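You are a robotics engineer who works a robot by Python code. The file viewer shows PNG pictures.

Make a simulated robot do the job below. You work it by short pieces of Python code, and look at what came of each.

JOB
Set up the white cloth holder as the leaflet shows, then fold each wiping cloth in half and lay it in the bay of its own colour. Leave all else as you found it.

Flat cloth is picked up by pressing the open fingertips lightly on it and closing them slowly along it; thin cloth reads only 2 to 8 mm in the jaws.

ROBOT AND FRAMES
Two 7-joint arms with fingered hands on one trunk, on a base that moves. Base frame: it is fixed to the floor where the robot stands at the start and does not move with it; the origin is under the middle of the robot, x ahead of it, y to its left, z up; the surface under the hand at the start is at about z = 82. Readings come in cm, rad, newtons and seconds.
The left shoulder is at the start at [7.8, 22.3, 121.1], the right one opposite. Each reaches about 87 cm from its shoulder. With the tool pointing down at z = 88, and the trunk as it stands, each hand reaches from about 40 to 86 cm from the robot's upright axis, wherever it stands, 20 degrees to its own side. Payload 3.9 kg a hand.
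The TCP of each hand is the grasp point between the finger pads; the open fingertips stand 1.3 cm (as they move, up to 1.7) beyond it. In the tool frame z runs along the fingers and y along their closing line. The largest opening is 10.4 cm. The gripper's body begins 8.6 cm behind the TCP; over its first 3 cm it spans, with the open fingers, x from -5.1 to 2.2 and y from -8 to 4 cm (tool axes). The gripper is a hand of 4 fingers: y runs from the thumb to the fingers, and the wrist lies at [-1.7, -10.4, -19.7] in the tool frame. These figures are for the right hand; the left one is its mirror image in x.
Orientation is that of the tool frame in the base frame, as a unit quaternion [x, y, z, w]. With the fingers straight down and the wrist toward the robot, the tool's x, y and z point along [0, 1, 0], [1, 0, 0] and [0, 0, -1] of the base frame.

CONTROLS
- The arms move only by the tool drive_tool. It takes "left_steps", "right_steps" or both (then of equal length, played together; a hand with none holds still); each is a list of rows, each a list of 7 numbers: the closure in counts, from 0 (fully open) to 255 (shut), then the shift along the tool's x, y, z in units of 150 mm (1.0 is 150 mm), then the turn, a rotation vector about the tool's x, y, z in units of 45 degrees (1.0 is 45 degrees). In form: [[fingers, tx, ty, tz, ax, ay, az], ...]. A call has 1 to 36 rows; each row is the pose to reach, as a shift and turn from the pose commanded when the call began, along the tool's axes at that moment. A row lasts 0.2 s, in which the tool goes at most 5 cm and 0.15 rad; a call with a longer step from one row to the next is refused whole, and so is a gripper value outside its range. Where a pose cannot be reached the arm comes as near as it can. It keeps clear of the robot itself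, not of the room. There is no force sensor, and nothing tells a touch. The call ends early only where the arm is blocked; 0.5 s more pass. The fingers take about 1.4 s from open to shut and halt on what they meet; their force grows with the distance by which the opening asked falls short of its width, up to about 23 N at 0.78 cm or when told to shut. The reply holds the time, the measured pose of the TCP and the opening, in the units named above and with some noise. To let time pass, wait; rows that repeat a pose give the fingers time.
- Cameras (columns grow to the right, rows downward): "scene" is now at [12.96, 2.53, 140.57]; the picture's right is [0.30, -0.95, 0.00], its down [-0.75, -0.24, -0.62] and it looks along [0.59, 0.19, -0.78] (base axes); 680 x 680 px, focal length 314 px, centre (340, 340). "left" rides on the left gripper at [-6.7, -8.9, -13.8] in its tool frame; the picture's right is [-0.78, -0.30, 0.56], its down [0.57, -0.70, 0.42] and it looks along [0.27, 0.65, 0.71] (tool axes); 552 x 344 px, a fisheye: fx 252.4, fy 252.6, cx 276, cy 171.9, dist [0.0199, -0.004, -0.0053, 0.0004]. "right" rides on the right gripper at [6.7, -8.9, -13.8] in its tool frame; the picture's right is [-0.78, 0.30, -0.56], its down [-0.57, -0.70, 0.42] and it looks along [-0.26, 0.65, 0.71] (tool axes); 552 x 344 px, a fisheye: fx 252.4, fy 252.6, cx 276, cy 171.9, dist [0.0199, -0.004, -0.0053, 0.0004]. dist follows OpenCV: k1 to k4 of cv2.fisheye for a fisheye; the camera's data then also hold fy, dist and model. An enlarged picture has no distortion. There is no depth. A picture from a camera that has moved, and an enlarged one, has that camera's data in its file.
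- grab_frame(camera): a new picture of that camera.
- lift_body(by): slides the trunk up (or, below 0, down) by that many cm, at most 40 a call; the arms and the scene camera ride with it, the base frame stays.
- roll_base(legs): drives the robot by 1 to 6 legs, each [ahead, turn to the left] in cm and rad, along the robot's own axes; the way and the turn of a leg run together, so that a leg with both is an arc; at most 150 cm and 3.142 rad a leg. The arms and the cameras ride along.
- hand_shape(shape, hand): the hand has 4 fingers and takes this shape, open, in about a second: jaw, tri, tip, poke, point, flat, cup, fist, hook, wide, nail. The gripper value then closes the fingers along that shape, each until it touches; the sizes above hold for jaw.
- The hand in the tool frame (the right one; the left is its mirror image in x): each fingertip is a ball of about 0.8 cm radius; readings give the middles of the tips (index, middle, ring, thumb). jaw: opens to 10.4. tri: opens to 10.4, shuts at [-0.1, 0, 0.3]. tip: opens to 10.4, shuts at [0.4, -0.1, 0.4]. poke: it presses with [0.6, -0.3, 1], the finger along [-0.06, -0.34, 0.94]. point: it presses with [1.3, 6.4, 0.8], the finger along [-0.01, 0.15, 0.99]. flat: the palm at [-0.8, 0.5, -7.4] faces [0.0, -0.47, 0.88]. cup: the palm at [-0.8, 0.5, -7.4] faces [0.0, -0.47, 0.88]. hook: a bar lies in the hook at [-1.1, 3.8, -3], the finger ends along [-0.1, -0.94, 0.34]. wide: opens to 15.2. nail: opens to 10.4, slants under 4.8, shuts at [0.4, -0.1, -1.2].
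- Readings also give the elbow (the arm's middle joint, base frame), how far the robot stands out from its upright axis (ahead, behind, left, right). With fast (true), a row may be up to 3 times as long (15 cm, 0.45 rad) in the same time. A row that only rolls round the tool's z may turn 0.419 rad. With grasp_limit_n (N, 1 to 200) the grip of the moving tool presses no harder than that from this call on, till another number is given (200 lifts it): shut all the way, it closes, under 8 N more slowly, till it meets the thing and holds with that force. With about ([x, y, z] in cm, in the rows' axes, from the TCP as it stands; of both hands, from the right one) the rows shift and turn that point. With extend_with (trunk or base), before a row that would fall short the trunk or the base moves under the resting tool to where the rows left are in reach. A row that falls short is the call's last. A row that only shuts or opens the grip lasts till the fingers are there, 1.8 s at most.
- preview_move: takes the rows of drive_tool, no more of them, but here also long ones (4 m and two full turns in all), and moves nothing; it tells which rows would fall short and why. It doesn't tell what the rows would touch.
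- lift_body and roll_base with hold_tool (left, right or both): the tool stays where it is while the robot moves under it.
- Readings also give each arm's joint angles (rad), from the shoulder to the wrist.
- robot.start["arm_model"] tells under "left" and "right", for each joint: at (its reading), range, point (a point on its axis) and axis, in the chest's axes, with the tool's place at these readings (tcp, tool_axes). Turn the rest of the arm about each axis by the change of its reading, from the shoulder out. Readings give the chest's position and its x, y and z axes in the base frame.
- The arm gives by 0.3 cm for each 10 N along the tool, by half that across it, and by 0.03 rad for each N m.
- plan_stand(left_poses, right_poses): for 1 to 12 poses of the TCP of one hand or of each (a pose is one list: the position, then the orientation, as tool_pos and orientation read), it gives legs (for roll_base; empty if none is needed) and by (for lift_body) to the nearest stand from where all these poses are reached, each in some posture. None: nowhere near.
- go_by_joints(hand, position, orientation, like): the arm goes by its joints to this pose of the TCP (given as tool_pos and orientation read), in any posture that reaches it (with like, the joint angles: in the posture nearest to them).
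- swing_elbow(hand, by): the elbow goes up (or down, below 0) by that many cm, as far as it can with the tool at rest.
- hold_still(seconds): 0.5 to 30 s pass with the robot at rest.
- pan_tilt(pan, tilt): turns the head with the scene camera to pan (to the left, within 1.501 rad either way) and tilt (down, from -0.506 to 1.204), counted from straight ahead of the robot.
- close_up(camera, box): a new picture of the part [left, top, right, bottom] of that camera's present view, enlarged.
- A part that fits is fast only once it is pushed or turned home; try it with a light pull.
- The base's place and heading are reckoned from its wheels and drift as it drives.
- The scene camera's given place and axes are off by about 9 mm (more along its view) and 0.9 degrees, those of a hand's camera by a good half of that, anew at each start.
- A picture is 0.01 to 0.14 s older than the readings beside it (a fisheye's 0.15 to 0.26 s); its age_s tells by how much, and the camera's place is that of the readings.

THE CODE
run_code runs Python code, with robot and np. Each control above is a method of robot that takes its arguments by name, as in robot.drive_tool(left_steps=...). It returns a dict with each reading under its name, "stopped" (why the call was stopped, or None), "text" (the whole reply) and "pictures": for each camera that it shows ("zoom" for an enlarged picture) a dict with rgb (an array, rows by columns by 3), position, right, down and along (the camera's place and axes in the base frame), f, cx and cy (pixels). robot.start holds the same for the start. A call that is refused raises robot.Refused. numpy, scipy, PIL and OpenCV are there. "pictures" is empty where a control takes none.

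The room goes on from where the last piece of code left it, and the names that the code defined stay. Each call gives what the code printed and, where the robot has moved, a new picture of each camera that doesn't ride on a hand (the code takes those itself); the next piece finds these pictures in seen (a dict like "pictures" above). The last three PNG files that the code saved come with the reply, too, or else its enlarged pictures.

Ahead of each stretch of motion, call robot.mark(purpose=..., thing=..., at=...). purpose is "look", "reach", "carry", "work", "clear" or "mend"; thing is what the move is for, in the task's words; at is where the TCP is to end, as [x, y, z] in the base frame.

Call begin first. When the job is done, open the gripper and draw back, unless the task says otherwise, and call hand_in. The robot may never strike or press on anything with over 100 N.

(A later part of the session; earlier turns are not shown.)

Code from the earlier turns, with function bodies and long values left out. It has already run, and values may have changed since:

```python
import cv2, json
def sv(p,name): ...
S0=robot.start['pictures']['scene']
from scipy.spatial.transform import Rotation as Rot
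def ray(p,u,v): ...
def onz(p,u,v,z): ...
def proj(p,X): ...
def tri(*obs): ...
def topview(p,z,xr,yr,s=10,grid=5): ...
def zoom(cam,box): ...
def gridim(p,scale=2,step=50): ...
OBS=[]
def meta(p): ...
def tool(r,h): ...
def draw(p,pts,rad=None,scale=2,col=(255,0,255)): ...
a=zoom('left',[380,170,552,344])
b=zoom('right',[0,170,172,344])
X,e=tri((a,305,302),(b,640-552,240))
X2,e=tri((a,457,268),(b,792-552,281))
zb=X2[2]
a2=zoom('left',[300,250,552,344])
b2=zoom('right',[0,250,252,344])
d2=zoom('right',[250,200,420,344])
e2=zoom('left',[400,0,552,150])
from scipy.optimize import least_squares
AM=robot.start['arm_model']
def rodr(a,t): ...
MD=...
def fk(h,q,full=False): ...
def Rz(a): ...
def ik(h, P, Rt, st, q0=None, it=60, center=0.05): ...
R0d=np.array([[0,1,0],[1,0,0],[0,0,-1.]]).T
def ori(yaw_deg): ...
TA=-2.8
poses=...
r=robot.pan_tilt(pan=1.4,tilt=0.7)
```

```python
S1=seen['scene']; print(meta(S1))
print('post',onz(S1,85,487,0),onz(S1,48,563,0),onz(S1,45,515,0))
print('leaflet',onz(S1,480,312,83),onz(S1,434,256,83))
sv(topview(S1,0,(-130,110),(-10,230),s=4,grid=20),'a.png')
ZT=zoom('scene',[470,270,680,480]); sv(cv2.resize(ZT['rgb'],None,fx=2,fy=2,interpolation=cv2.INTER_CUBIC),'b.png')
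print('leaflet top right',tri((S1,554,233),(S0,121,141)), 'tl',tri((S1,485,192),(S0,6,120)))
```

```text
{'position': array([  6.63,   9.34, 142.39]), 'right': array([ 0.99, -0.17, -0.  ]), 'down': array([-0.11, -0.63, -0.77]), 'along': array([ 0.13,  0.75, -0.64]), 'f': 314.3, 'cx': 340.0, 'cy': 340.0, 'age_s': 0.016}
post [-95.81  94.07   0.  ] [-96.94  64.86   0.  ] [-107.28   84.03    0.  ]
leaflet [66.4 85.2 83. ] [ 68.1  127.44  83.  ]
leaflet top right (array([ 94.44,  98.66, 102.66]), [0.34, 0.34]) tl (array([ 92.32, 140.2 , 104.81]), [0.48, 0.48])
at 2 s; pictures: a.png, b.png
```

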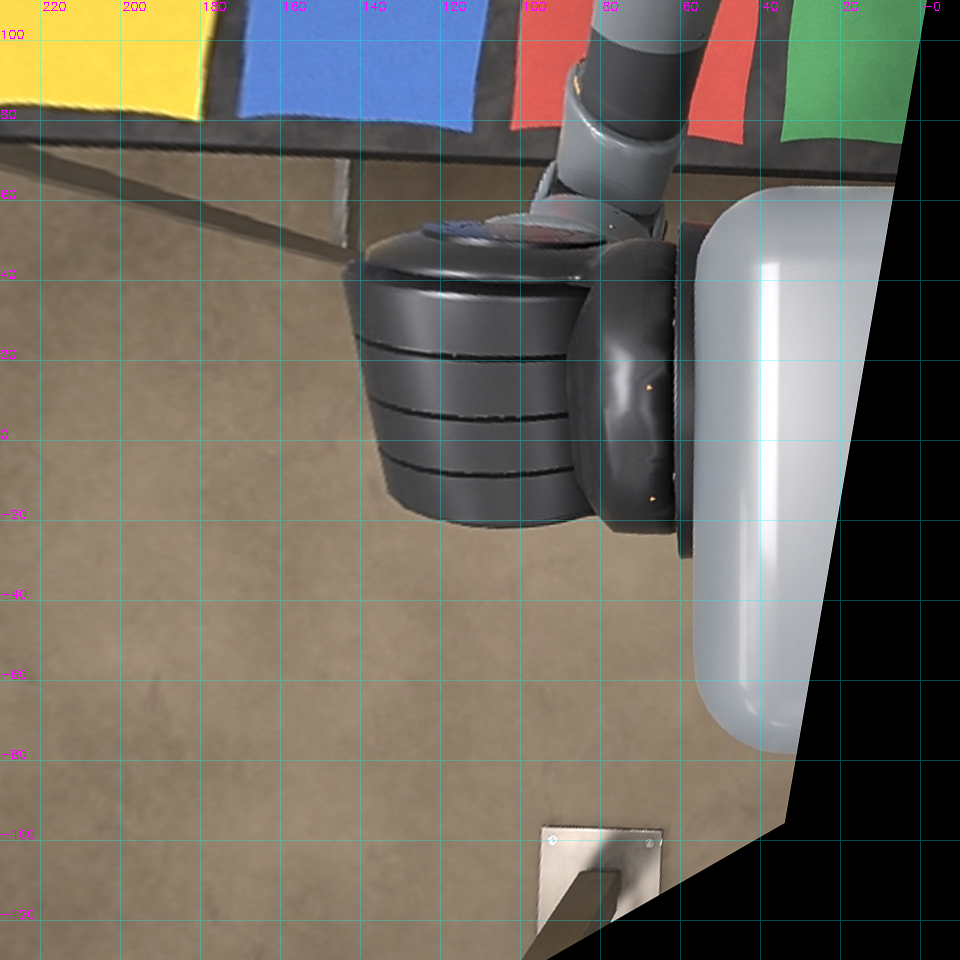

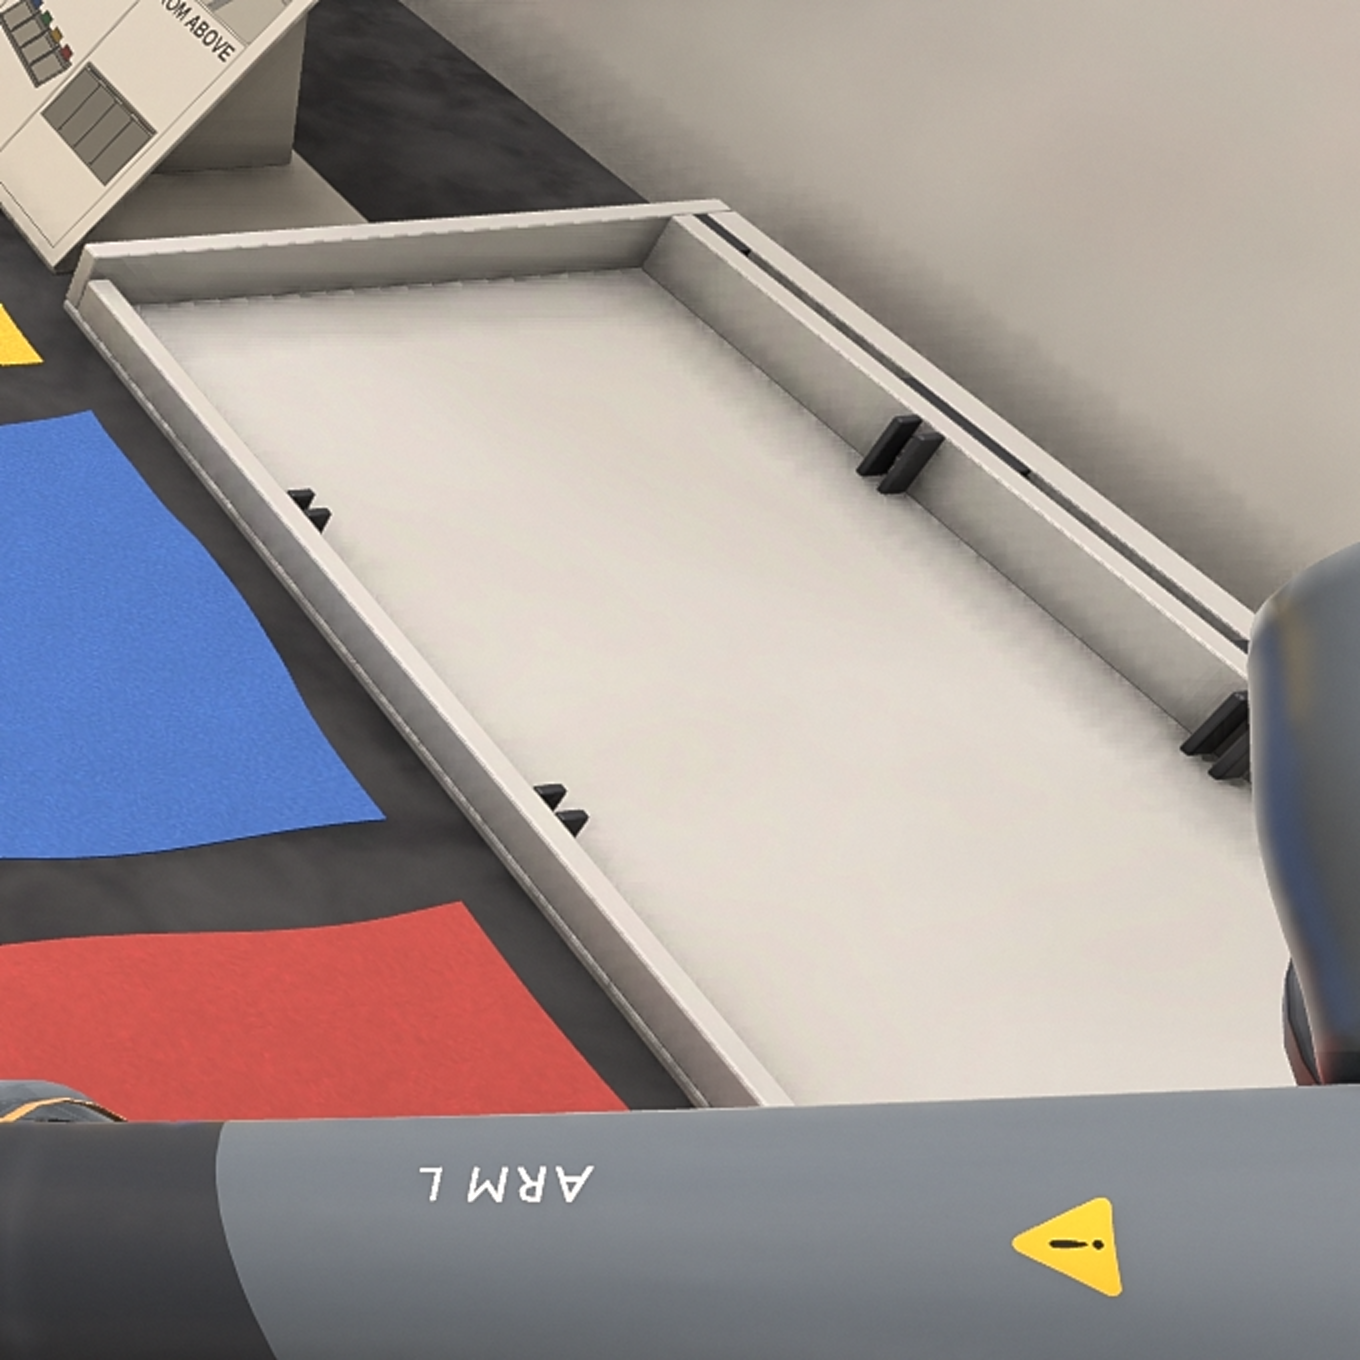

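```python
def simlegs(legs,st=(0,0,0)):
    x,y,t=st
    for d,a in legs:
        c=d if abs(a)<1e-6 else d*np.sin(a/2)/(a/2)
        x+=c*np.cos(t+a/2); y+=c*np.sin(t+a/2); t+=a
    return np.array([x,y,t])
legs=[[0,1.35],[11,0],[40.3,-0.80]]
print(simlegs(legs))
robot.mark(purpose='reach',thing='first divider',at=[72.5,51,104])
r=robot.roll_base(legs=legs); print(r['text'])
r=robot.pan_tilt(pan=-0.85,tilt=0.85); cur=r
```

```text
[25.23 42.65  0.55]
clock: 8.9
left_tool_pos: [58.47, 81.25, 105.09]
left_orientation: [0.497, 0.868, 0.001, 0.0]
left_gripper_width: 10.36
left_shape: jaw
left_fingertips: [[-1.22, 5.87, 0.29], [1.14, 6.01, 0.34], [3.5, 5.95, -0.04], [0.05, -6.02, 0.07]]
left_joint angles: [0.384, 0.389, -0.29, 2.382, 0.251, -2.002, 0.602]
left_elbow: [27.54, 79.34, 97.04]
right_tool_pos: [74.53, 47.48, 103.75]
right_orientation: [0.497, 0.868, 0.0, 0.0]
right_gripper_width: 10.37
right_shape: jaw
right_fingertips: [[1.2, 5.92, 0.29], [-1.12, 6.07, 0.47], [-3.51, 6.0, -0.03], [0.01, -6.04, 0.07]]
right_joint angles: [0.244, 0.398, -0.23, 2.501, 0.246, -1.995, 0.543]
right_elbow: [56.28, 22.51, 95.49]
trunk travel left (down, up): [-66.3, 27.7]
robot x, y, heading: [24.95, 41.81, 0.532]
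stands out: [56.7, 23.5, 38.6, 39.3]
chest position: [24.89, 41.56, 120.94]
chest axes: [[0.8626, 0.5058, 0.0002], [-0.5058, 0.8626, -0.0002], [-0.0003, 0.0001, 1.0]]
head pan, tilt: [1.4, 0.698]
at 11 s; pictures: scene
```

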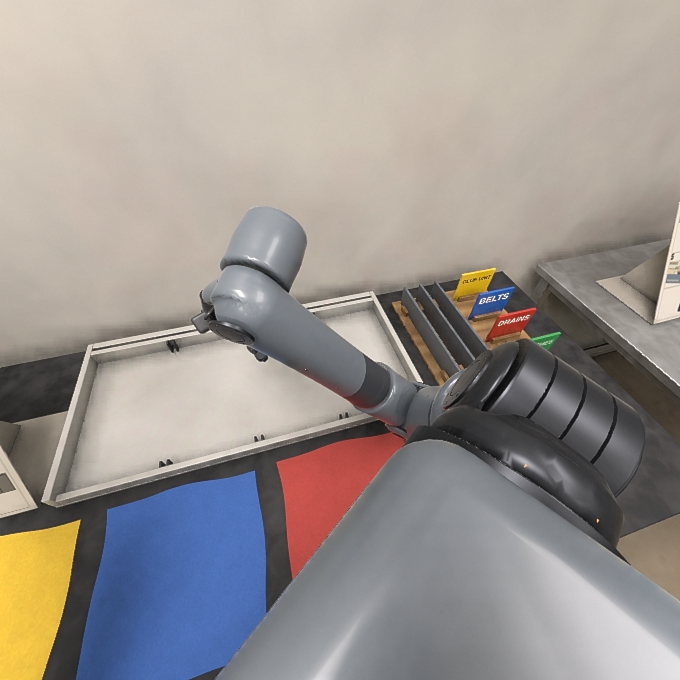

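```python
S2=seen['scene']
L=robot.grab_frame(camera='left')['pictures']['left']; R=robot.grab_frame(camera='right')['pictures']['right']
def up(p,s=2): return cv2.resize(p['rgb'],None,fx=s,fy=s,interpolation=cv2.INTER_CUBIC)
sv(up(L),'a.png'); sv(up(R),'b.png'); L2=L;R2=R
print(meta(S2))
```

```text
{'position': array([ 37.53,  41.29, 141.  ]), 'right': array([-0.31, -0.95,  0.  ]), 'down': array([-0.71,  0.24, -0.66]), 'along': array([ 0.63, -0.21, -0.75]), 'f': 314.3, 'cx': 340.0, 'cy': 340.0, 'age_s': 0.043}
at 11 s; pictures: a.png, b.png
```

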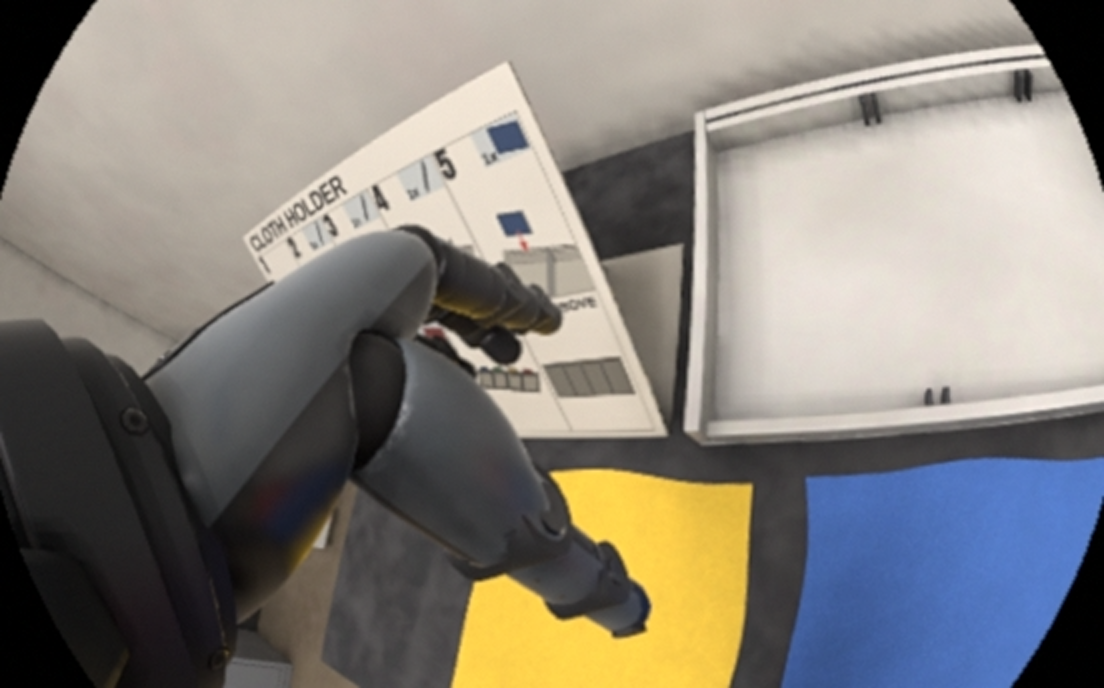

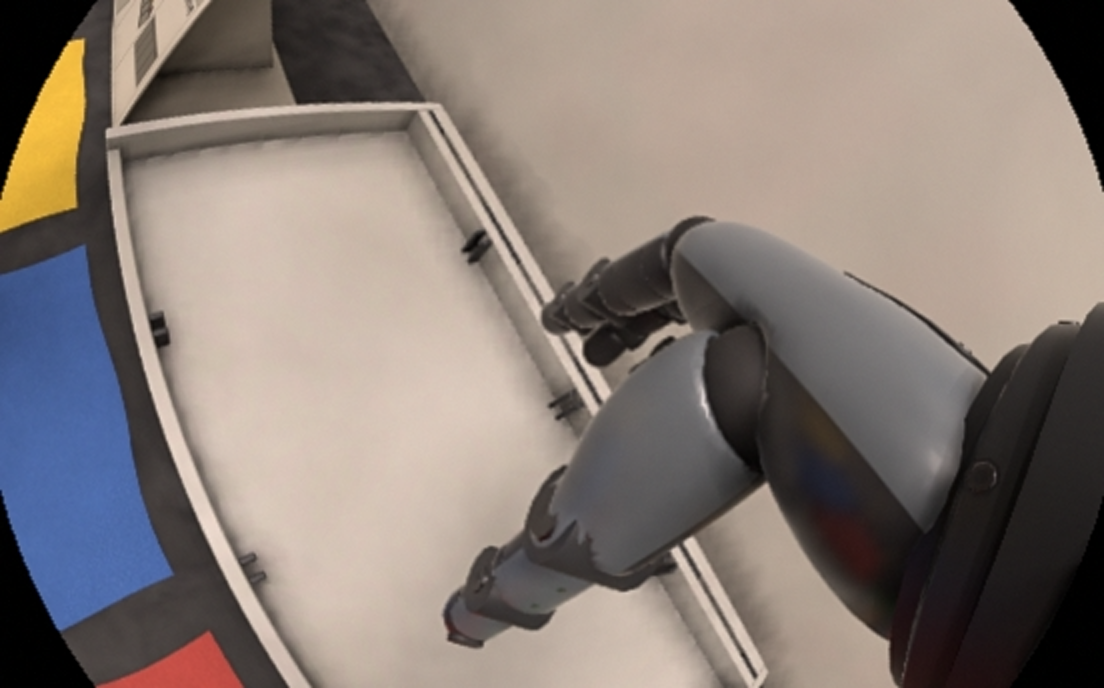

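```python
def rawcam(cam): return robot.grab_frame(camera=cam)['pictures'][cam]
def zat(cam,X,half=25,raw=None):
    raw=raw or rawcam(cam); H,W=raw['rgb'].shape[:2]
    u,v=proj(raw,X)[0] if len(X)==3 else X
    u=min(max(u,half),W-half); v=min(max(v,half),H-half)
    return zoom(cam,[round(u-half),round(v-half),round(u+half),round(v+half)])
def rs(p,n):
    s=n/p['rgb'].shape[0]; q=dict(p); q['rgb']=cv2.resize(p['rgb'],(n,n),interpolation=cv2.INTER_CUBIC if s>1 else cv2.INTER_AREA)
    for k in ('f','cx','cy'): q[k]=p[k]*s
    return q
def tile(ps,cols,n=460):
    ims=[]; out=[]
    for i,p in enumerate(ps):
        q=rs(p,n); ims.append(q['rgb'].copy()); q=dict(q); q['cx']+=n*(i%cols); q['cy']+=n*(i//cols); out.append(q)
    while len(ims)%cols: ims.append(np.zeros((n,n,3),np.uint8))
    return np.vstack([np.hstack(ims[i:i+cols]) for i in range(0,len(ims),cols)]),out
ps=[zat('right',(237,123),25,R2),zat('right',(283,202),25,R2),zat('right',(215,60),25,R2),
    zat('right',(79,164),25,R2),zat('right',(126,284),25,R2),zat('right',(62,68),25,R2),
    zat('right',(335,285),25,R2),zat('right',(372,330),25,R2),zat('right',(60,105),30,R2)]
im,TR=tile(ps,3); sv(im,'a.png')
ps=[zat('left',(435,52),25,L2),zat('left',(511,40),25,L2),zat('left',(355,62),25,L2),
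    zat('left',(468,200),25,L2),zat('left',(540,190),25,L2),zat('left',(350,215),25,L2),zat('left',(390,240),30,L2)]
im,TL=tile(ps,3); sv(im,'b.png')
ps=[zat('scene',(172,343),20,S2),zat('scene',(372,298),20,S2),zat('scene',(95,350),20,S2),
    zat('scene',(166,465),20,S2),zat('scene',(259,440),20,S2),zat('scene',(52,497),20,S2),
    zat('scene',(344,417),20,S2),zat('scene',(93,513),25,S2),zat('scene',(266,466),25,S2)]
im,TS=tile(ps,3); sv(im,'c.png')
```

```text
at 11 s; pictures: a.png, b.png, c.png
```

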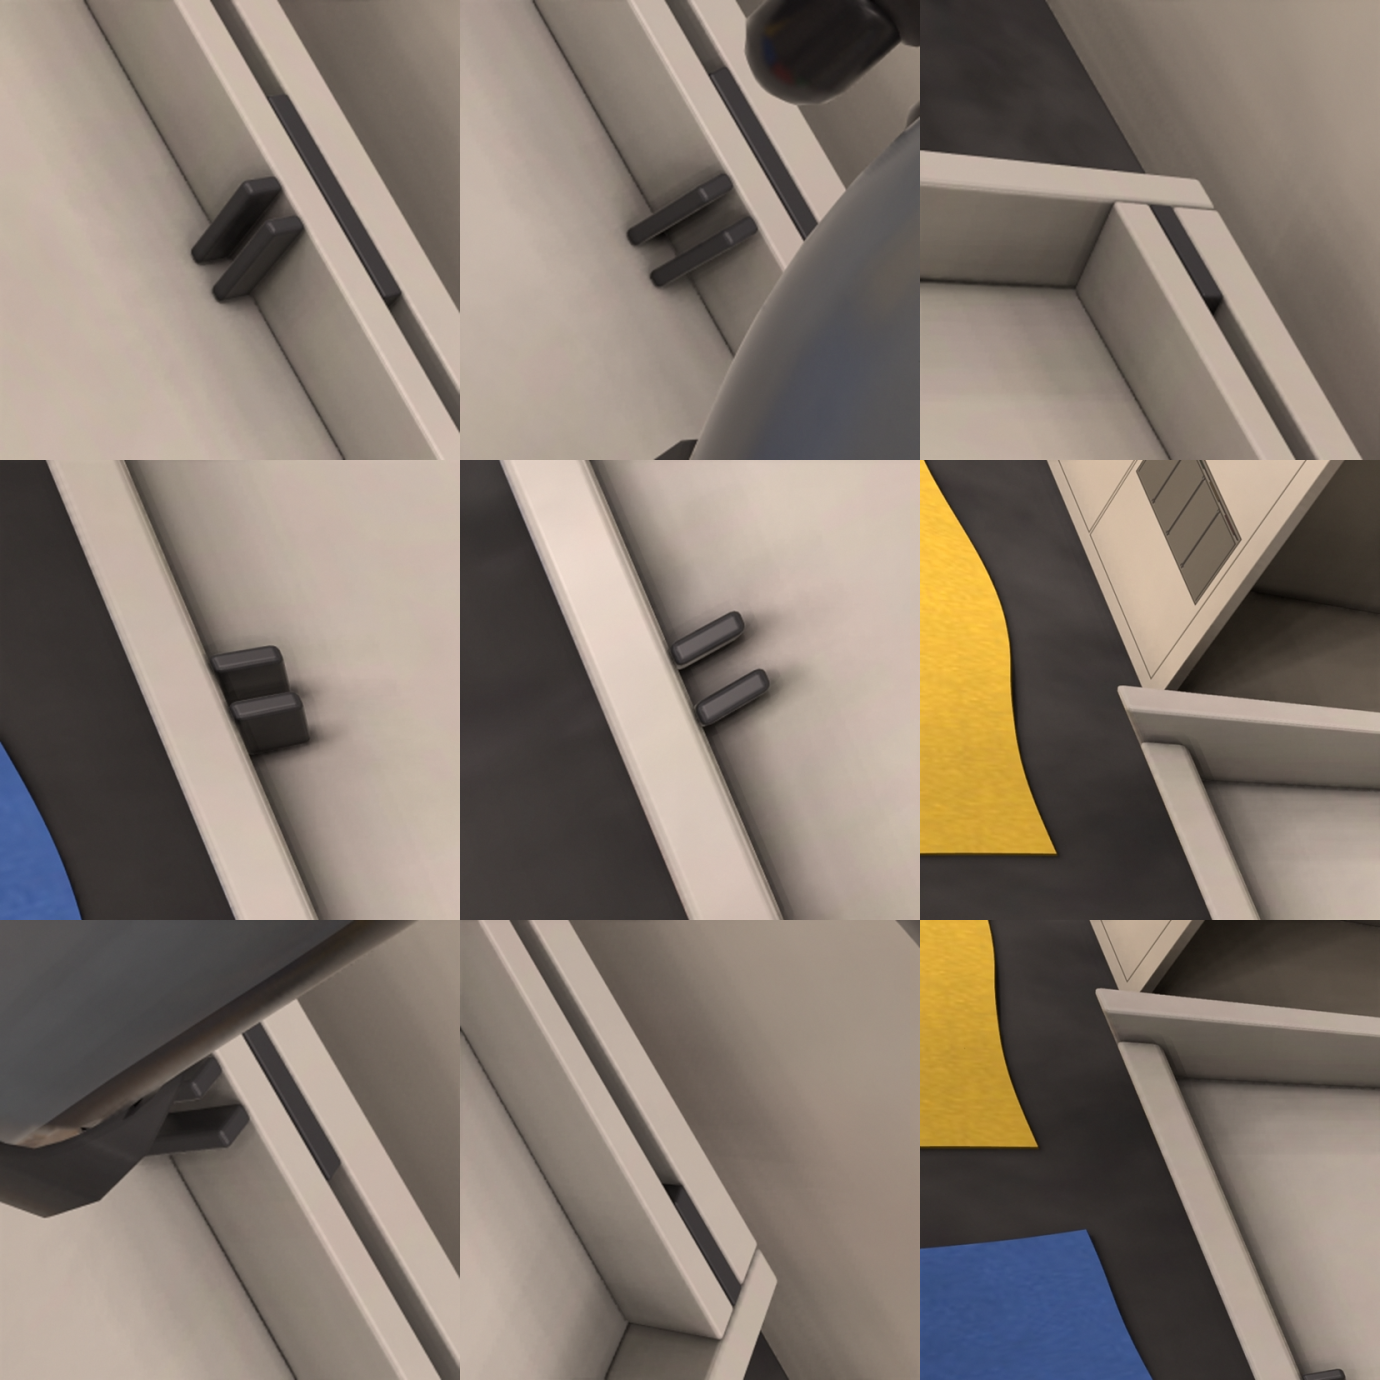

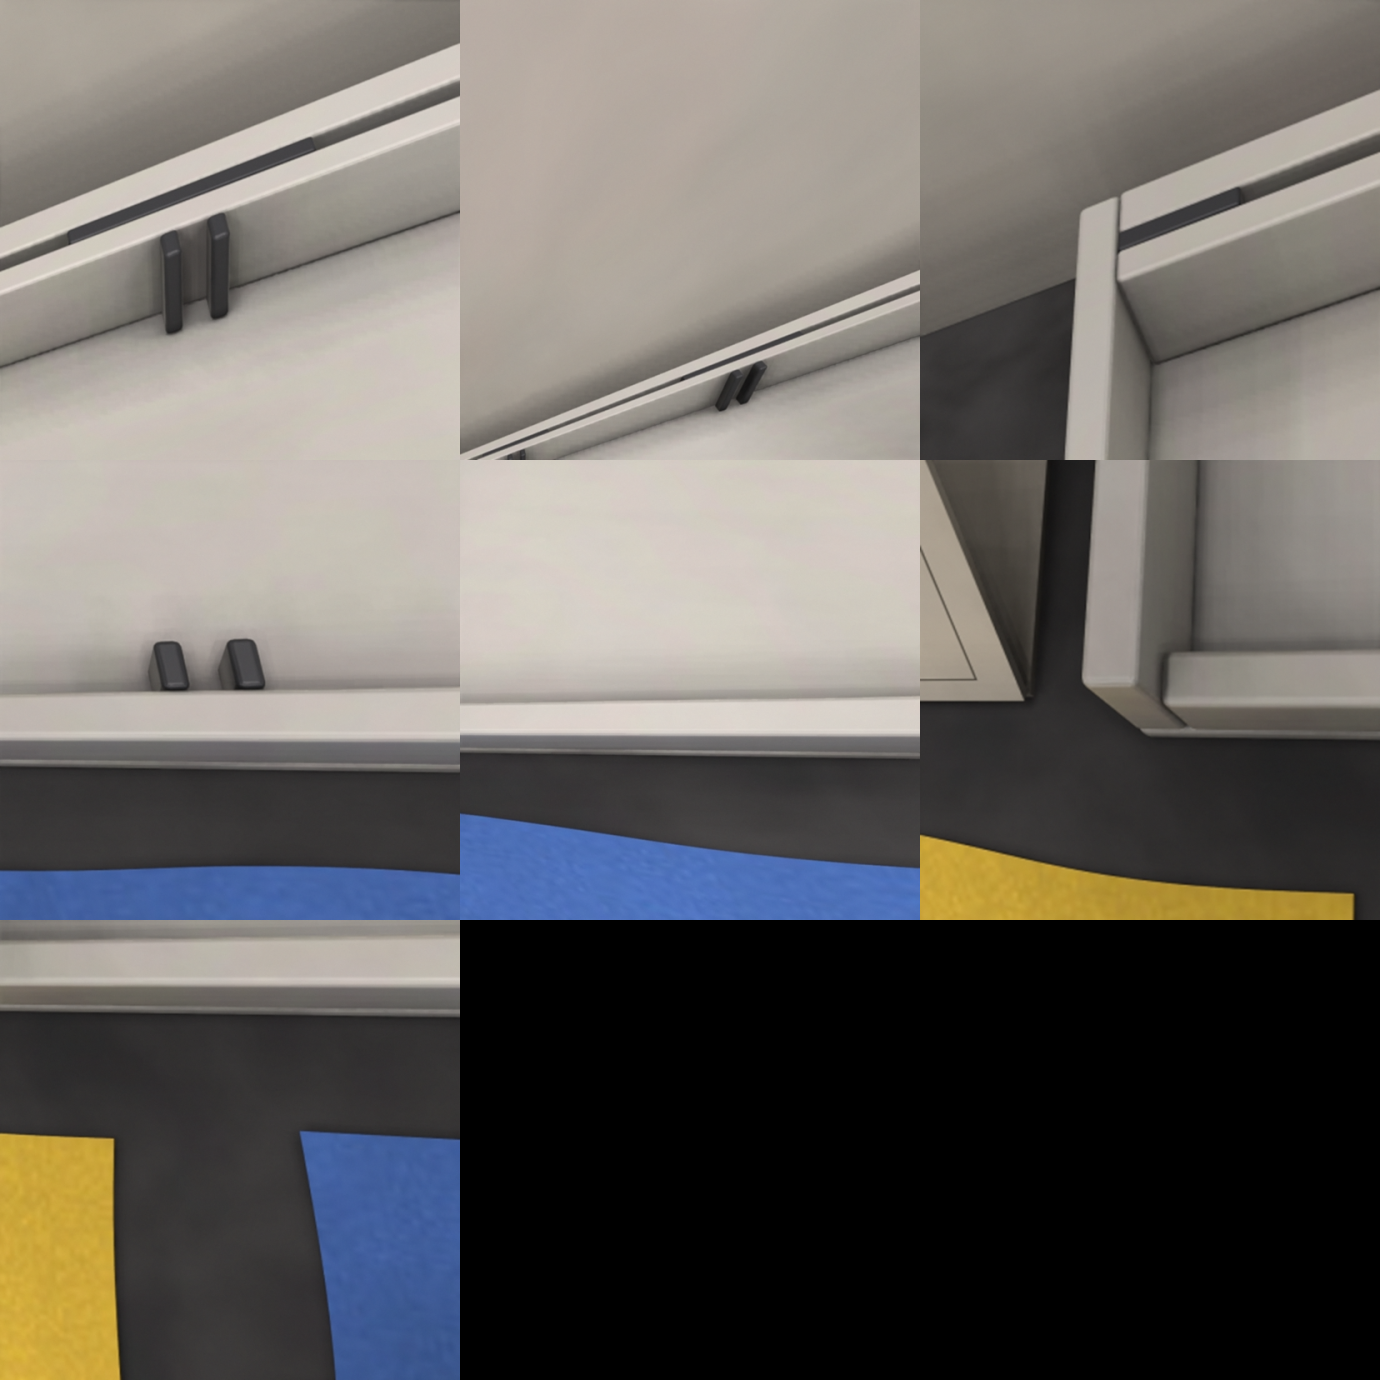

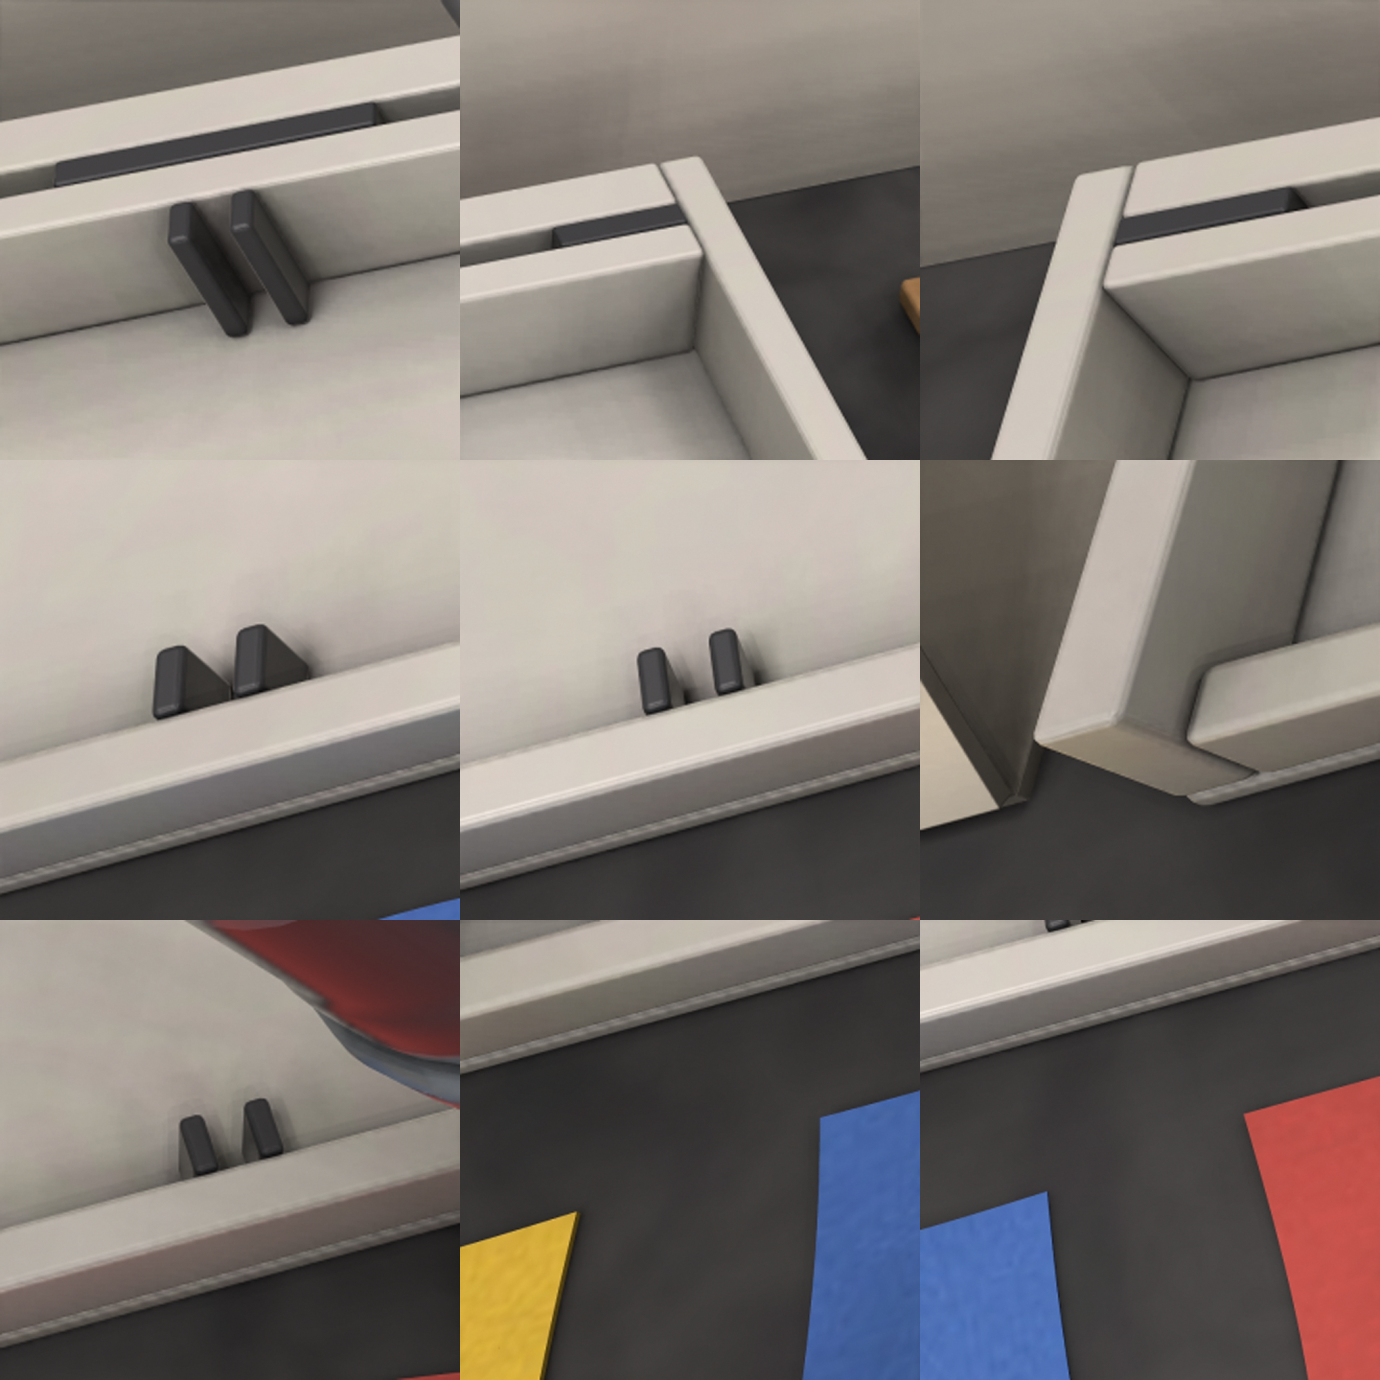

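```python
ZS2=rs(zoom('scene',[385,260,565,400]),1380); sv(ZS2,'a.png')
ps=[zat('right',(85,288),25,R2),zat('right',(104,316),25,R2),zat('right',(140,330),14,R2),zat('right',(283,202),14,R2)]
im,TR2=tile(ps,2,552); sv(im,'b.png')
```

```text
at 11 s; pictures: a.png, b.png
```

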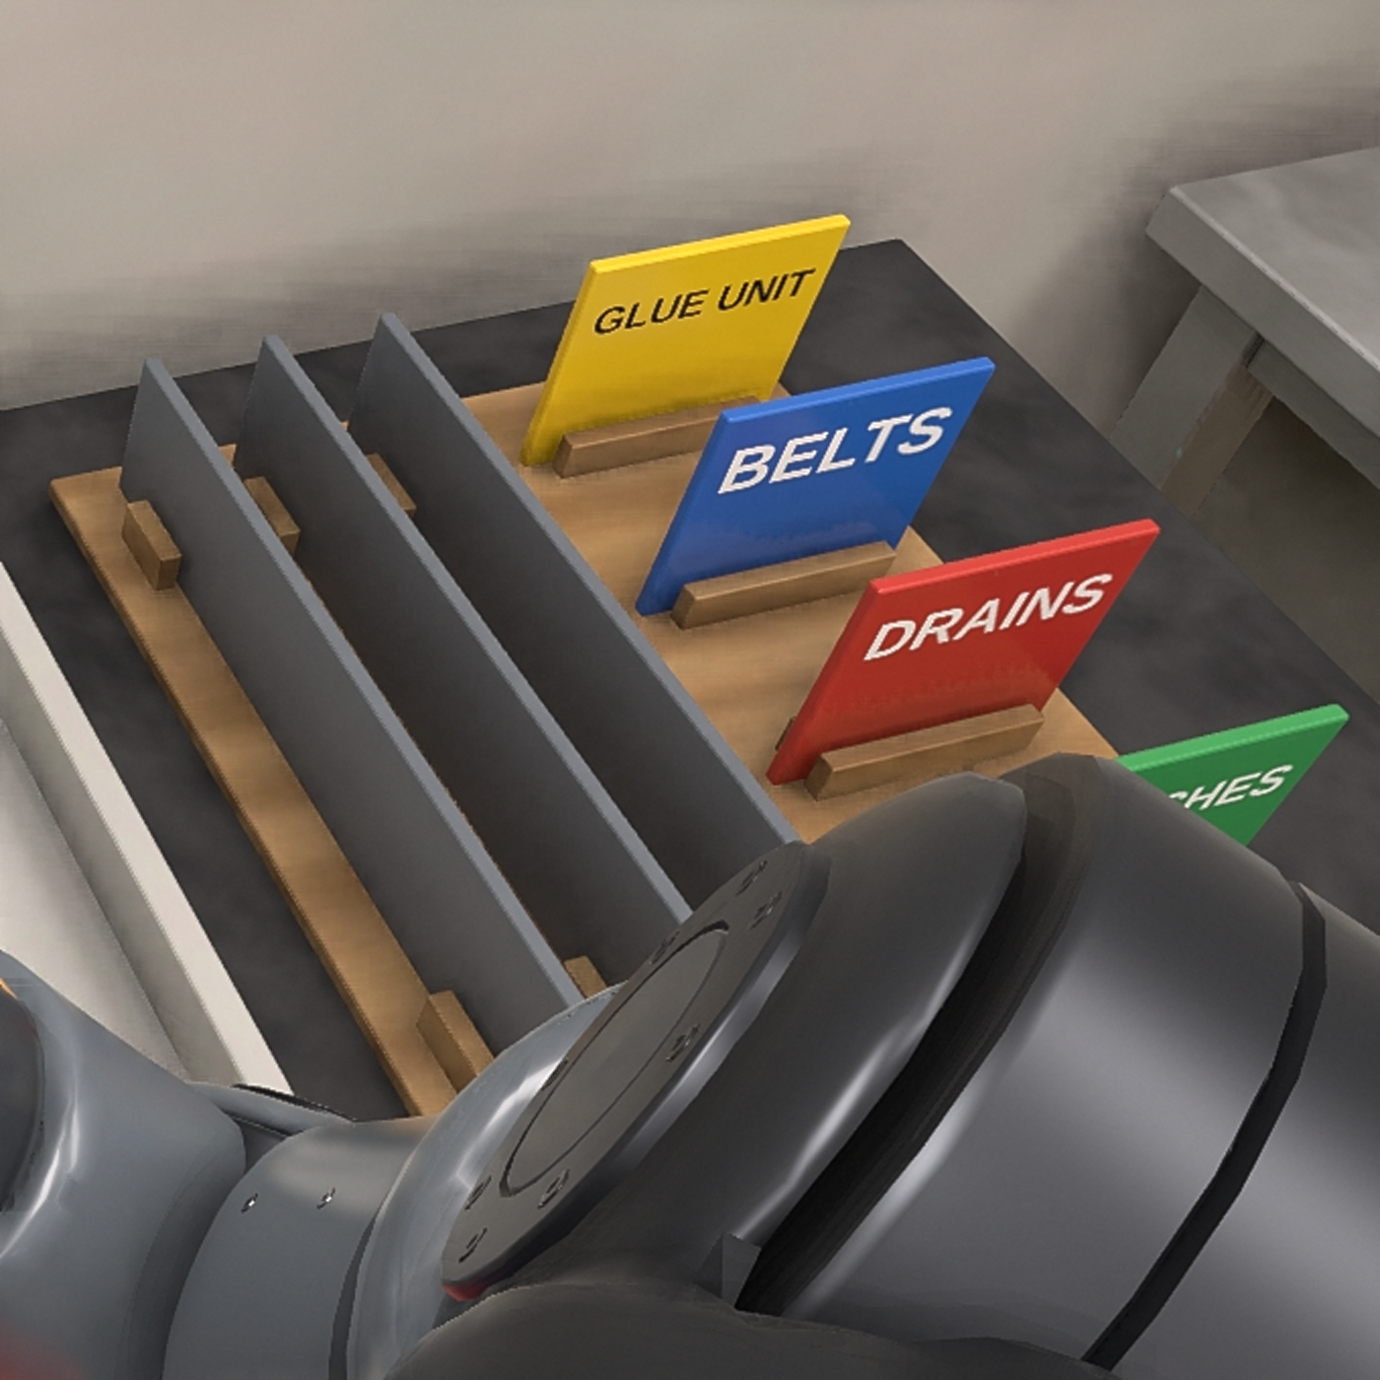

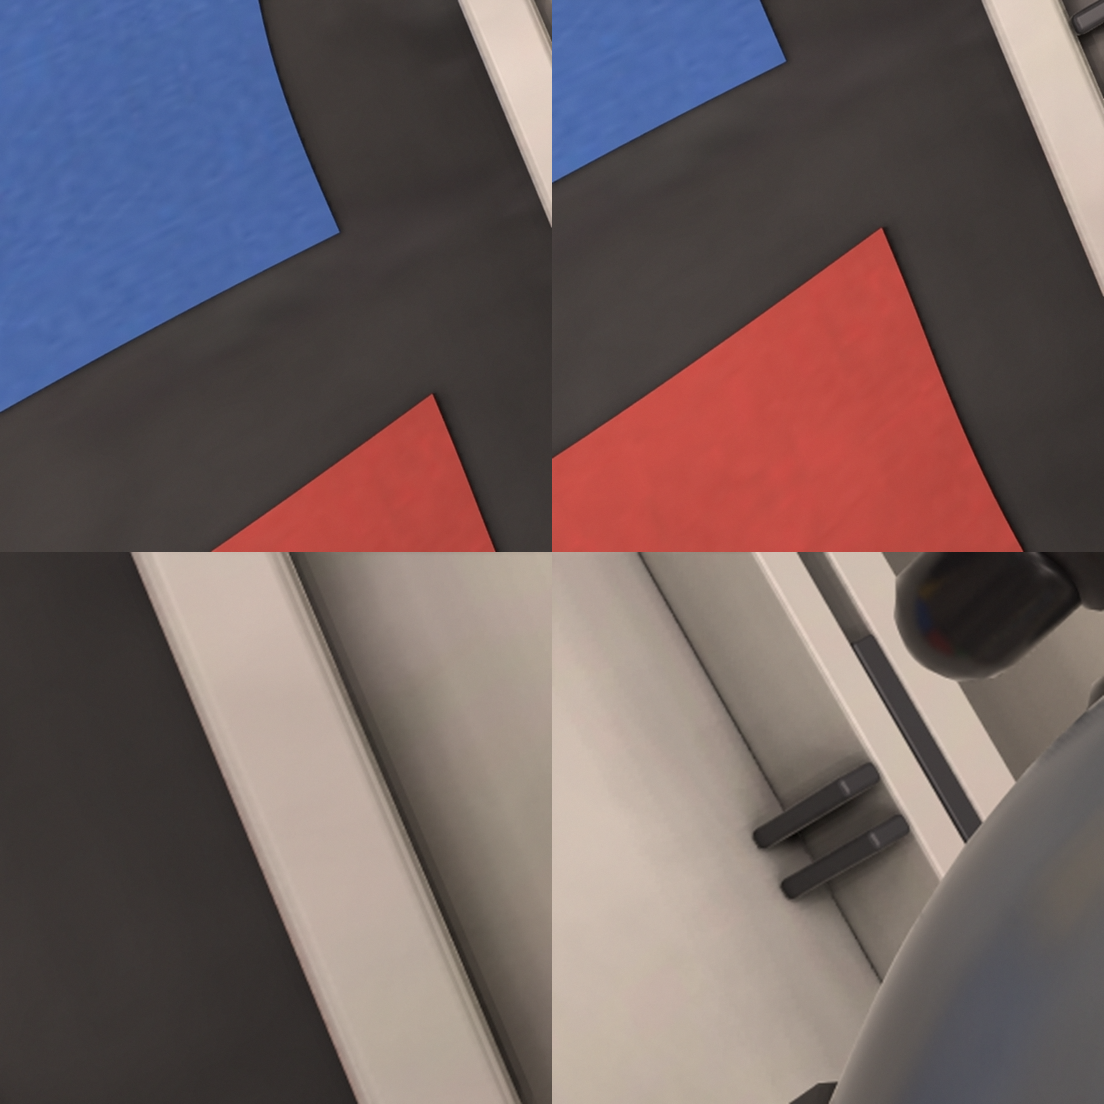

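```python
OB=[]  # name, cam, stand, view, meta, u, v, sigma(rad)
for k,cn,p,u,v in OBS: OB.append((k,cn,0,cn+'0',p,u,v,0.0012))
def add(name,cam,view,p,u,v,stand=1,sg=0.001): OB.append((name,cam,stand,view,meta(p),u,v,sg))
def addt(name,cam,view,T,u,v,cols=3,n=460,**k): add(name,cam,view,T[int(v//n)*cols+int(u//n)],u,v,**k)
for nm,Rr,Ll,Ss in [('B1L',(262,186),(170,241),(181,221)),('B1R',(285,224),(218,223),(243,209)),
 ('F1L',(247,657),(171,664),(170,680)),('F1R',(267,705),(245,663),(250,657)),
 ('F2L',(707,638),None,(654,678)),('F2R',(732,696),None,(725,659)),
 ('B2L',(715,186),(737,373),None),('B2R',(740,231),(761,365),None),
 ('cBL',(1076,288),(1152,363),(1190,380)),('cBR',(629,1322),None,(695,349)),
 ('c_yFR',(1057,853),(114,1138),(578,1212)),('c_bFL',(1087,1229),(300,1131),(821,1117)),
 ('wFL',(1119,687),(1084,684),(1036,741)),('k0R',(1222,295),(1239,188),(1294,187)),
 ('k1L',(286,95),(68,232),(57,162)),('k1R',(401,293),(312,138),(376,102)),
 ('c_bFR',None,None,(1047,1191)),('c_rFL',None,None,(1244,1114))]:
    if Rr: addt(nm,'right','right1',TR,*Rr)
    if Ll: addt(nm,'left','left1',TL,*Ll)
    if Ss: addt(nm,'scene','scene1',TS,*Ss)
add('c_bFR','right','right1',TR2[0],340,233); add('c_rFL','right','right1',TR2[1],883,227)
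for nm,uv in {'D1ft':(153,359),'D2ft':(272,337),'D3ft':(389,314),'YL':(592,265),'YR':(848,218),'BL':(722,414),'BR':(993,361),'RL':(873,585),'RR':(1157,524),'GR':(1346,709)}.items(): add(nm,'scene','scene1',ZS2,*uv)
for nm,uv in {'B1L':(906,421),'B1R':(929,437),'cBL':(643,267),'c_yFR':(43,362),'c_bFL':(92,409),'c_bFR':(386,819),'c_rFL':(462,902),'F2L':(551,789),'F2R':(573,815)}.items(): add(nm,'scene','scene0b',ZT,uv[0]/2,uv[1]/2,stand=0,sg=0.0012)
add('c_gNR','left','left0',a,498,155,stand=0,sg=0.002); add('c_gNR','right','right0',b,769-552,153,stand=0,sg=0.002)
GROUPS=[['c_yFR','c_bFL','c_bFR','c_rFL','gFR','c_gNR'],['GL','GR','RL','RR','BL','BR','YL','YR'],['D1nt','D1ft','D2nt','D2ft','D3nt','D3ft'],['cBL','cBR'],['B1L','B1R','B2L','B2R'],['F1L','F1R','F2L','F2R'],['k0R','k1L','k1R'],['bFL','bFR'],['D1nb','D2nb','D3nb']]
VERT=[('D1nt','D1nb'),('D2nt','D2nb'),('D3nt','D3nb')]
CE={c:np.zeros(6) for c in ('scene','left','right')}; DR={0:np.zeros(3)}; PT={}; VE={}
def corr(p,cam,ce=None,dr=None,ve=None):
    ce=CE[cam] if ce is None else ce
    if ve is not None: ce=ce+ve
    A=np.array([p['right'],p['down'],p['along']],float).T
    U,_,Vt=np.linalg.svd(A); A=U@Vt
    pos=np.array(p['position'],float)+A@ce[:3]; n=np.linalg.norm(ce[3:])
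    if n>0: A=A@rodr(ce[3:]/n,n)
    if dr is not None:
        Rd=Rz(dr[2]); c0=np.array([25,42,0.]); pos=Rd@(pos-c0)+c0+[dr[0],dr[1],0]; A=Rd@A
    q=dict(p); q.update(position=pos,right=A[:,0],down=A[:,1],along=A[:,2]); return q
def solveBA(verbose=True,vsig=(0.04,0.0012)):
    names=sorted({o[0] for o in OB}); views=sorted({o[3] for o in OB}); stands=sorted({o[2] for o in OB}-{1})
    for n in names:
        if n not in PT:
            ob=[(corr(o[4],o[1]),o[5],o[6]) for o in OB if o[0]==n]
            PT[n]=tri(*ob)[0] if len(ob)>1 else onz(*ob[0],86)
    cams=list(CE); x0=np.concatenate([CE[c] for c in cams]+[DR.get(s,np.zeros(3)) for s in stands]+[VE.get(v,np.zeros(6)) for v in views]+[PT[n] for n in names])
    loc=[np.array([(o[5]-o[4]['cx'])/o[4]['f'],(o[6]-o[4]['cy'])/o[4]['f'],1]) for o in OB]; loc=np.array([l/np.linalg.norm(l) for l in loc])
    vinfo={o[3]:o for o in OB}; vi=np.array([views.index(o[3]) for o in OB]); ni=np.array([names.index(o[0]) for o in OB]); sg=np.array([o[7] for o in OB])
    def unp(x):
        ce={c:x[6*i:6*i+6] for i,c in enumerate(cams)}; k=18
        dr={s:x[k+3*i:k+3*i+3] for i,s in enumerate(stands)}; k+=3*len(stands)
        ve={v:x[k+6*i:k+6*i+6] for i,v in enumerate(views)}; k+=6*len(views)
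        return ce,dr,ve,x[k:].reshape(-1,3)
    def res(x,obsonly=False):
        ce,dr,ve,X=unp(x); pos=[];A=[]
        for v in views:
            o=vinfo[v]; q=corr(o[4],o[1],ce[o[1]],dr.get(o[2]),ve[v]); pos.append(q['position']); A.append([q['right'],q['down'],q['along']])
        pos=np.array(pos);A=np.array(A)
        d=np.einsum('nij,nj->ni',A[vi],X[ni]-pos[vi]); d/=np.linalg.norm(d,axis=1)[:,None]
        ro=(d-loc)/sg[:,None]
        if obsonly: return np.linalg.norm(ro,axis=1)
        r=[ro.ravel()]
        for c in cams: r.append(ce[c]/(np.array([.45,.45,.7,.009,.009,.009])*(1 if c=='scene' else .6)))
        for s in stands: r.append(dr[s]/[2,2,.03])
        for v in views: r.append(ve[v]/np.repeat(vsig,3))
        for g in GROUPS:
            z=np.array([X[names.index(n),2] for n in g if n in names]); r.append((z-z.mean())/0.04)
        for a_,b_ in VERT: r.append((X[names.index(a_),:2]-X[names.index(b_),:2])/0.1)
        return np.concatenate(r)
    s=least_squares(res,x0,loss='soft_l1',f_scale=2,x_scale='jac',max_nfev=40)
    ce,dr,ve,X=unp(s.x); CE.update(ce); DR.update(dr); VE.update(ve); PT.update({n:X[i] for i,n in enumerate(names)})
    C=np.linalg.pinv(s.jac.T@s.jac); sd=np.sqrt(np.diag(C)); sce,_,_,sX=unp(sd)
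    if verbose:
        for c in cams: print(c,CE[c][:3],np.degrees(CE[c][3:]),'+-',sce[c][:3],np.degrees(sce[c][3:]))
        print('drift',{k:(v[:2],np.degrees(v[2])) for k,v in DR.items()})
        e=res(s.x,True); print('rms',np.sqrt((e**2).mean()),[(OB[i][0],OB[i][3],round(e[i],1)) for i in np.argsort(-e)[:6]])
        for i,n in enumerate(names): print(n,PT[n],sX[i])
solveBA()
```

```text
scene [-0.49 -0.11 -1.22] [-0.36  0.18 -0.27] +- [0.13 0.21 0.21] [0.13 0.15 0.15]
left [ 0.12 -0.09 -0.43] [-0.03 -0.62 -0.15] +- [0.19 0.18 0.35] [0.16 0.18 0.16]
right [0.3  0.47 0.41] [ 0.64  0.12 -0.21] +- [0.19 0.17 0.35] [0.15 0.15 0.15]
drift {0: (array([-0.91,  0.08]), np.float64(0.34393614827221125))}
rms 0.6908687739576261 [('D3nt', 'right0', np.float64(1.6)), ('D1nt', 'left0', np.float64(1.5)), ('GL', 'left0', np.float64(1.5)), ('GL', 'right0', np.float64(1.5)), ('BL', 'scene1', np.float64(1.5)), ('GR', 'right0', np.float64(1.4))]
B1L [94.7  65.1  85.79] [0.56 0.3  0.49]
B1R [94.67 63.85 85.8 ] [0.56 0.29 0.49]
B2L [94.12 48.17 85.79] [0.55 0.24 0.49]
B2R [94.03 46.89 85.79] [0.55 0.24 0.49]
BL [81.78 -8.83 91.67] [0.48 0.5  0.44]
BR [ 81.33 -18.54  91.69] [0.5  0.57 0.44]
D1ft [92.79  5.31 88.71] [0.56 0.41 0.46]
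D1nb [63.69  6.42 82.8 ] [0.33 0.37 0.51]
D1nt [63.6   6.46 88.69] [0.33 0.37 0.46]
D2ft [92.64  0.88 88.72] [0.56 0.44 0.46]
D2nb [63.5   1.92 82.81] [0.33 0.4  0.51]
D2nt [63.42  1.94 88.72] [0.33 0.4  0.46]
D3ft [92.45 -3.6  88.71] [0.57 0.47 0.46]
D3nb [63.33 -2.57 82.8 ] [0.34 0.44 0.51]
D3nt [63.28 -2.55 88.72] [0.34 0.43 0.46]
F1L [65.98 66.07 84.49] [0.31 0.24 0.49]
F1R [65.93 64.82 84.48] [0.31 0.23 0.49]
F2L [65.36 49.12 84.5 ] [0.3  0.16 0.49]
F2R [65.32 47.88 84.5 ] [0.3  0.16 0.49]
GL [65.86 -8.28 91.68] [0.36 0.48 0.44]
GR [ 65.42 -17.9   91.73] [0.38 0.55 0.44]
RL [73.87 -8.57 91.67] [0.42 0.49 0.44]
RR [ 73.35 -18.2   91.7 ] [0.44 0.56 0.44]
YL [89.74 -9.12 91.67] [0.55 0.51 0.44]
YR [ 89.3  -18.77  91.7 ] [0.56 0.59 0.44]
bFL [62.41  8.75 82.79] [0.32 0.36 0.51]
bFR [ 61.46 -19.77  82.78] [0.37 0.57 0.51]
cBL [95.9  81.38 82.57] [0.57 0.41 0.52]
cBR [93.55 13.64 82.58] [0.56 0.38 0.52]
c_bFL [61.78 75.28 82.24] [0.28 0.3  0.51]
c_bFR [60.5  50.42 82.22] [0.26 0.16 0.51]
c_gNR [33.51 -5.44 82.23] [0.24 0.47 0.51]
c_rFL [60.79 46.39 82.22] [0.26 0.15 0.51]
c_yFR [61.5  79.29 82.21] [0.29 0.33 0.51]
gFR [58.51 -7.05 82.22] [0.32 0.47 0.51]
k0R [97.61 78.04 85.81] [0.59 0.39 0.49]
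k1L [97.28 67.68 85.8 ] [0.58 0.32 0.49]
k1R [97.03 61.07 85.8 ] [0.57 0.28 0.49]
wFL [64.84 83.57 85.81] [0.31 0.37 0.49]
at 11 s; pictures: none, as the robot has not moved
```

```python
from scipy.spatial.transform import Slerp
from scipy.ndimage import gaussian_filter1d
GR={'left':0,'right':0}; CMD={}
def cnt(w): return float(np.clip(255*(1-w/10.4),0,255))
def dense(P0,R0,g0,wps,blend=2.0):
    # wps: list of (P,R or None,grip or None[,speed cm/row]); returns dense samples with a time cost
    Ps=[np.array(P0,float)];Rs=[R0];gs=[g0];vs=[]
    for w in wps:
        Ps.append(np.array(w[0],float)); Rs.append(Rs[-1] if w[1] is None else w[1]); gs.append(gs[-1] if w[2] is None else w[2]); vs.append(w[3] if len(w)>3 else 4.2)
    T=[0]
    for i,v in enumerate(vs):
        ang=np.linalg.norm(Rot.from_matrix(Rs[i].T@Rs[i+1]).as_rotvec())
        T.append(T[-1]+max(np.linalg.norm(Ps[i+1]-Ps[i])/v,ang/0.125,abs(gs[i+1]-gs[i])/36,0.05))
    return np.array(T),np.array(Ps),Rs,np.array(gs,float)
def sample(T,Ps,Rs,gs,smooth=0.8):
    # piecewise linear in time, then rounded by a short moving filter (gives soft start, corners and stop)
    pad=2*smooth; n=int(np.ceil(T[-1]+2*pad)); n=max(n,1)
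    tt=np.linspace(-pad,T[-1]+pad,n+1)[1:]; off=np.linspace(-pad,pad,21); w=np.cos(off/max(pad,1e-6)*np.pi/2)**2 if pad>0 else np.ones(21); w/=w.sum()
    sl=Slerp(T,Rot.from_matrix(np.array(Rs))); out=[]
    for t in tt:
        ts=np.clip(t+off,0,T[-1]); P=np.stack([np.interp(ts,T,Ps[:,k]) for k in range(3)],-1).T@w
        out.append((P,sl(ts).mean(w).as_matrix(),float(np.interp(ts,T,gs)@w)))
    return out
def torows(P0,R0,seq):
    return [[float(np.clip(round(g),0,255))]+list(map(float,R0.T@(P-P0)/15))+list(map(float,Rot.from_matrix(R0.T@Rm).as_rotvec()/(np.pi/4))) for P,Rm,g in seq]
def brief(r,hs=('right',)):
    print('t',r['clock'],'stopped',r['stopped'],'chest',r['chest position'])
    for h in hs:
        P,Rm=tool(r,h); e=Rot.from_matrix(Rm@R0d.T).as_euler('xyz',degrees=True)
        print(h,P,'rpy',e,'w',r[h+'_gripper_width'],'elbow',r[h+'_elbow'],'q',r[h+'_joint angles']); print('   tips',r[h+'_fingertips'])
    ex=[l for l in r['text'].split('\n') if not any(l.startswith(s) for s in ('clock','left_','right_','trunk travel','robot x','stands out','chest ','head pan'))]
    if ex: print(ex)
def plan(h,wps,smooth=0.8,track=False):
    P0,R0=CMD[h] if track else tool(cur,h)
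    seq=sample(*dense(P0,R0,GR[h],wps),smooth=smooth); return seq,torows(P0,R0,seq)
def go(h,wps,smooth=0.8,track=False,preview=False,**kw):
    global cur
    seq,rows=plan(h,wps,smooth,track)
    if preview:
        print(len(rows),robot.preview_move(**{h+'_steps':rows})['text']); return
    assert len(rows)<=36,len(rows)
    cur=robot.drive_tool(**{h+'_steps':rows},**kw); GR[h]=rows[-1][0]; CMD[h]=(seq[-1][0],seq[-1][1]); brief(cur,(h,)); return cur
d=PT['D1ft']-PT['D1nt']; yaw1=np.degrees(np.arctan2(d[1],d[0])); c1=(PT['D1ft']+PT['D1nt'])/2; print(yaw1,c1)
wps=[([c1[0],c1[1],96],ori(90+yaw1),cnt(2.3))]
go('right',wps,preview=True)
```

```text
-2.2670849380279723 [78.2   5.88 88.7 ]
14 right hand would fall short: row 3, 4, 5, 6, 7, 8, 9, 10, 11, 12, 13, 14 (row 3: joint 4, 6 at its end (1 is at the shoulder); short by 3.1 cm and 0.07 rad; another posture of the arm reaches the last pose; with extend_with the robot looks for a place from which the rows are in reach)
right fingertips at the last pose, as now bent (base frame): [[77.2, 11.8, 95.8], [79.5, 11.8, 95.7], [81.9, 11.7, 96.1], [77.9, -0.1, 96.0]]
at 11 s; pictures: scene
```

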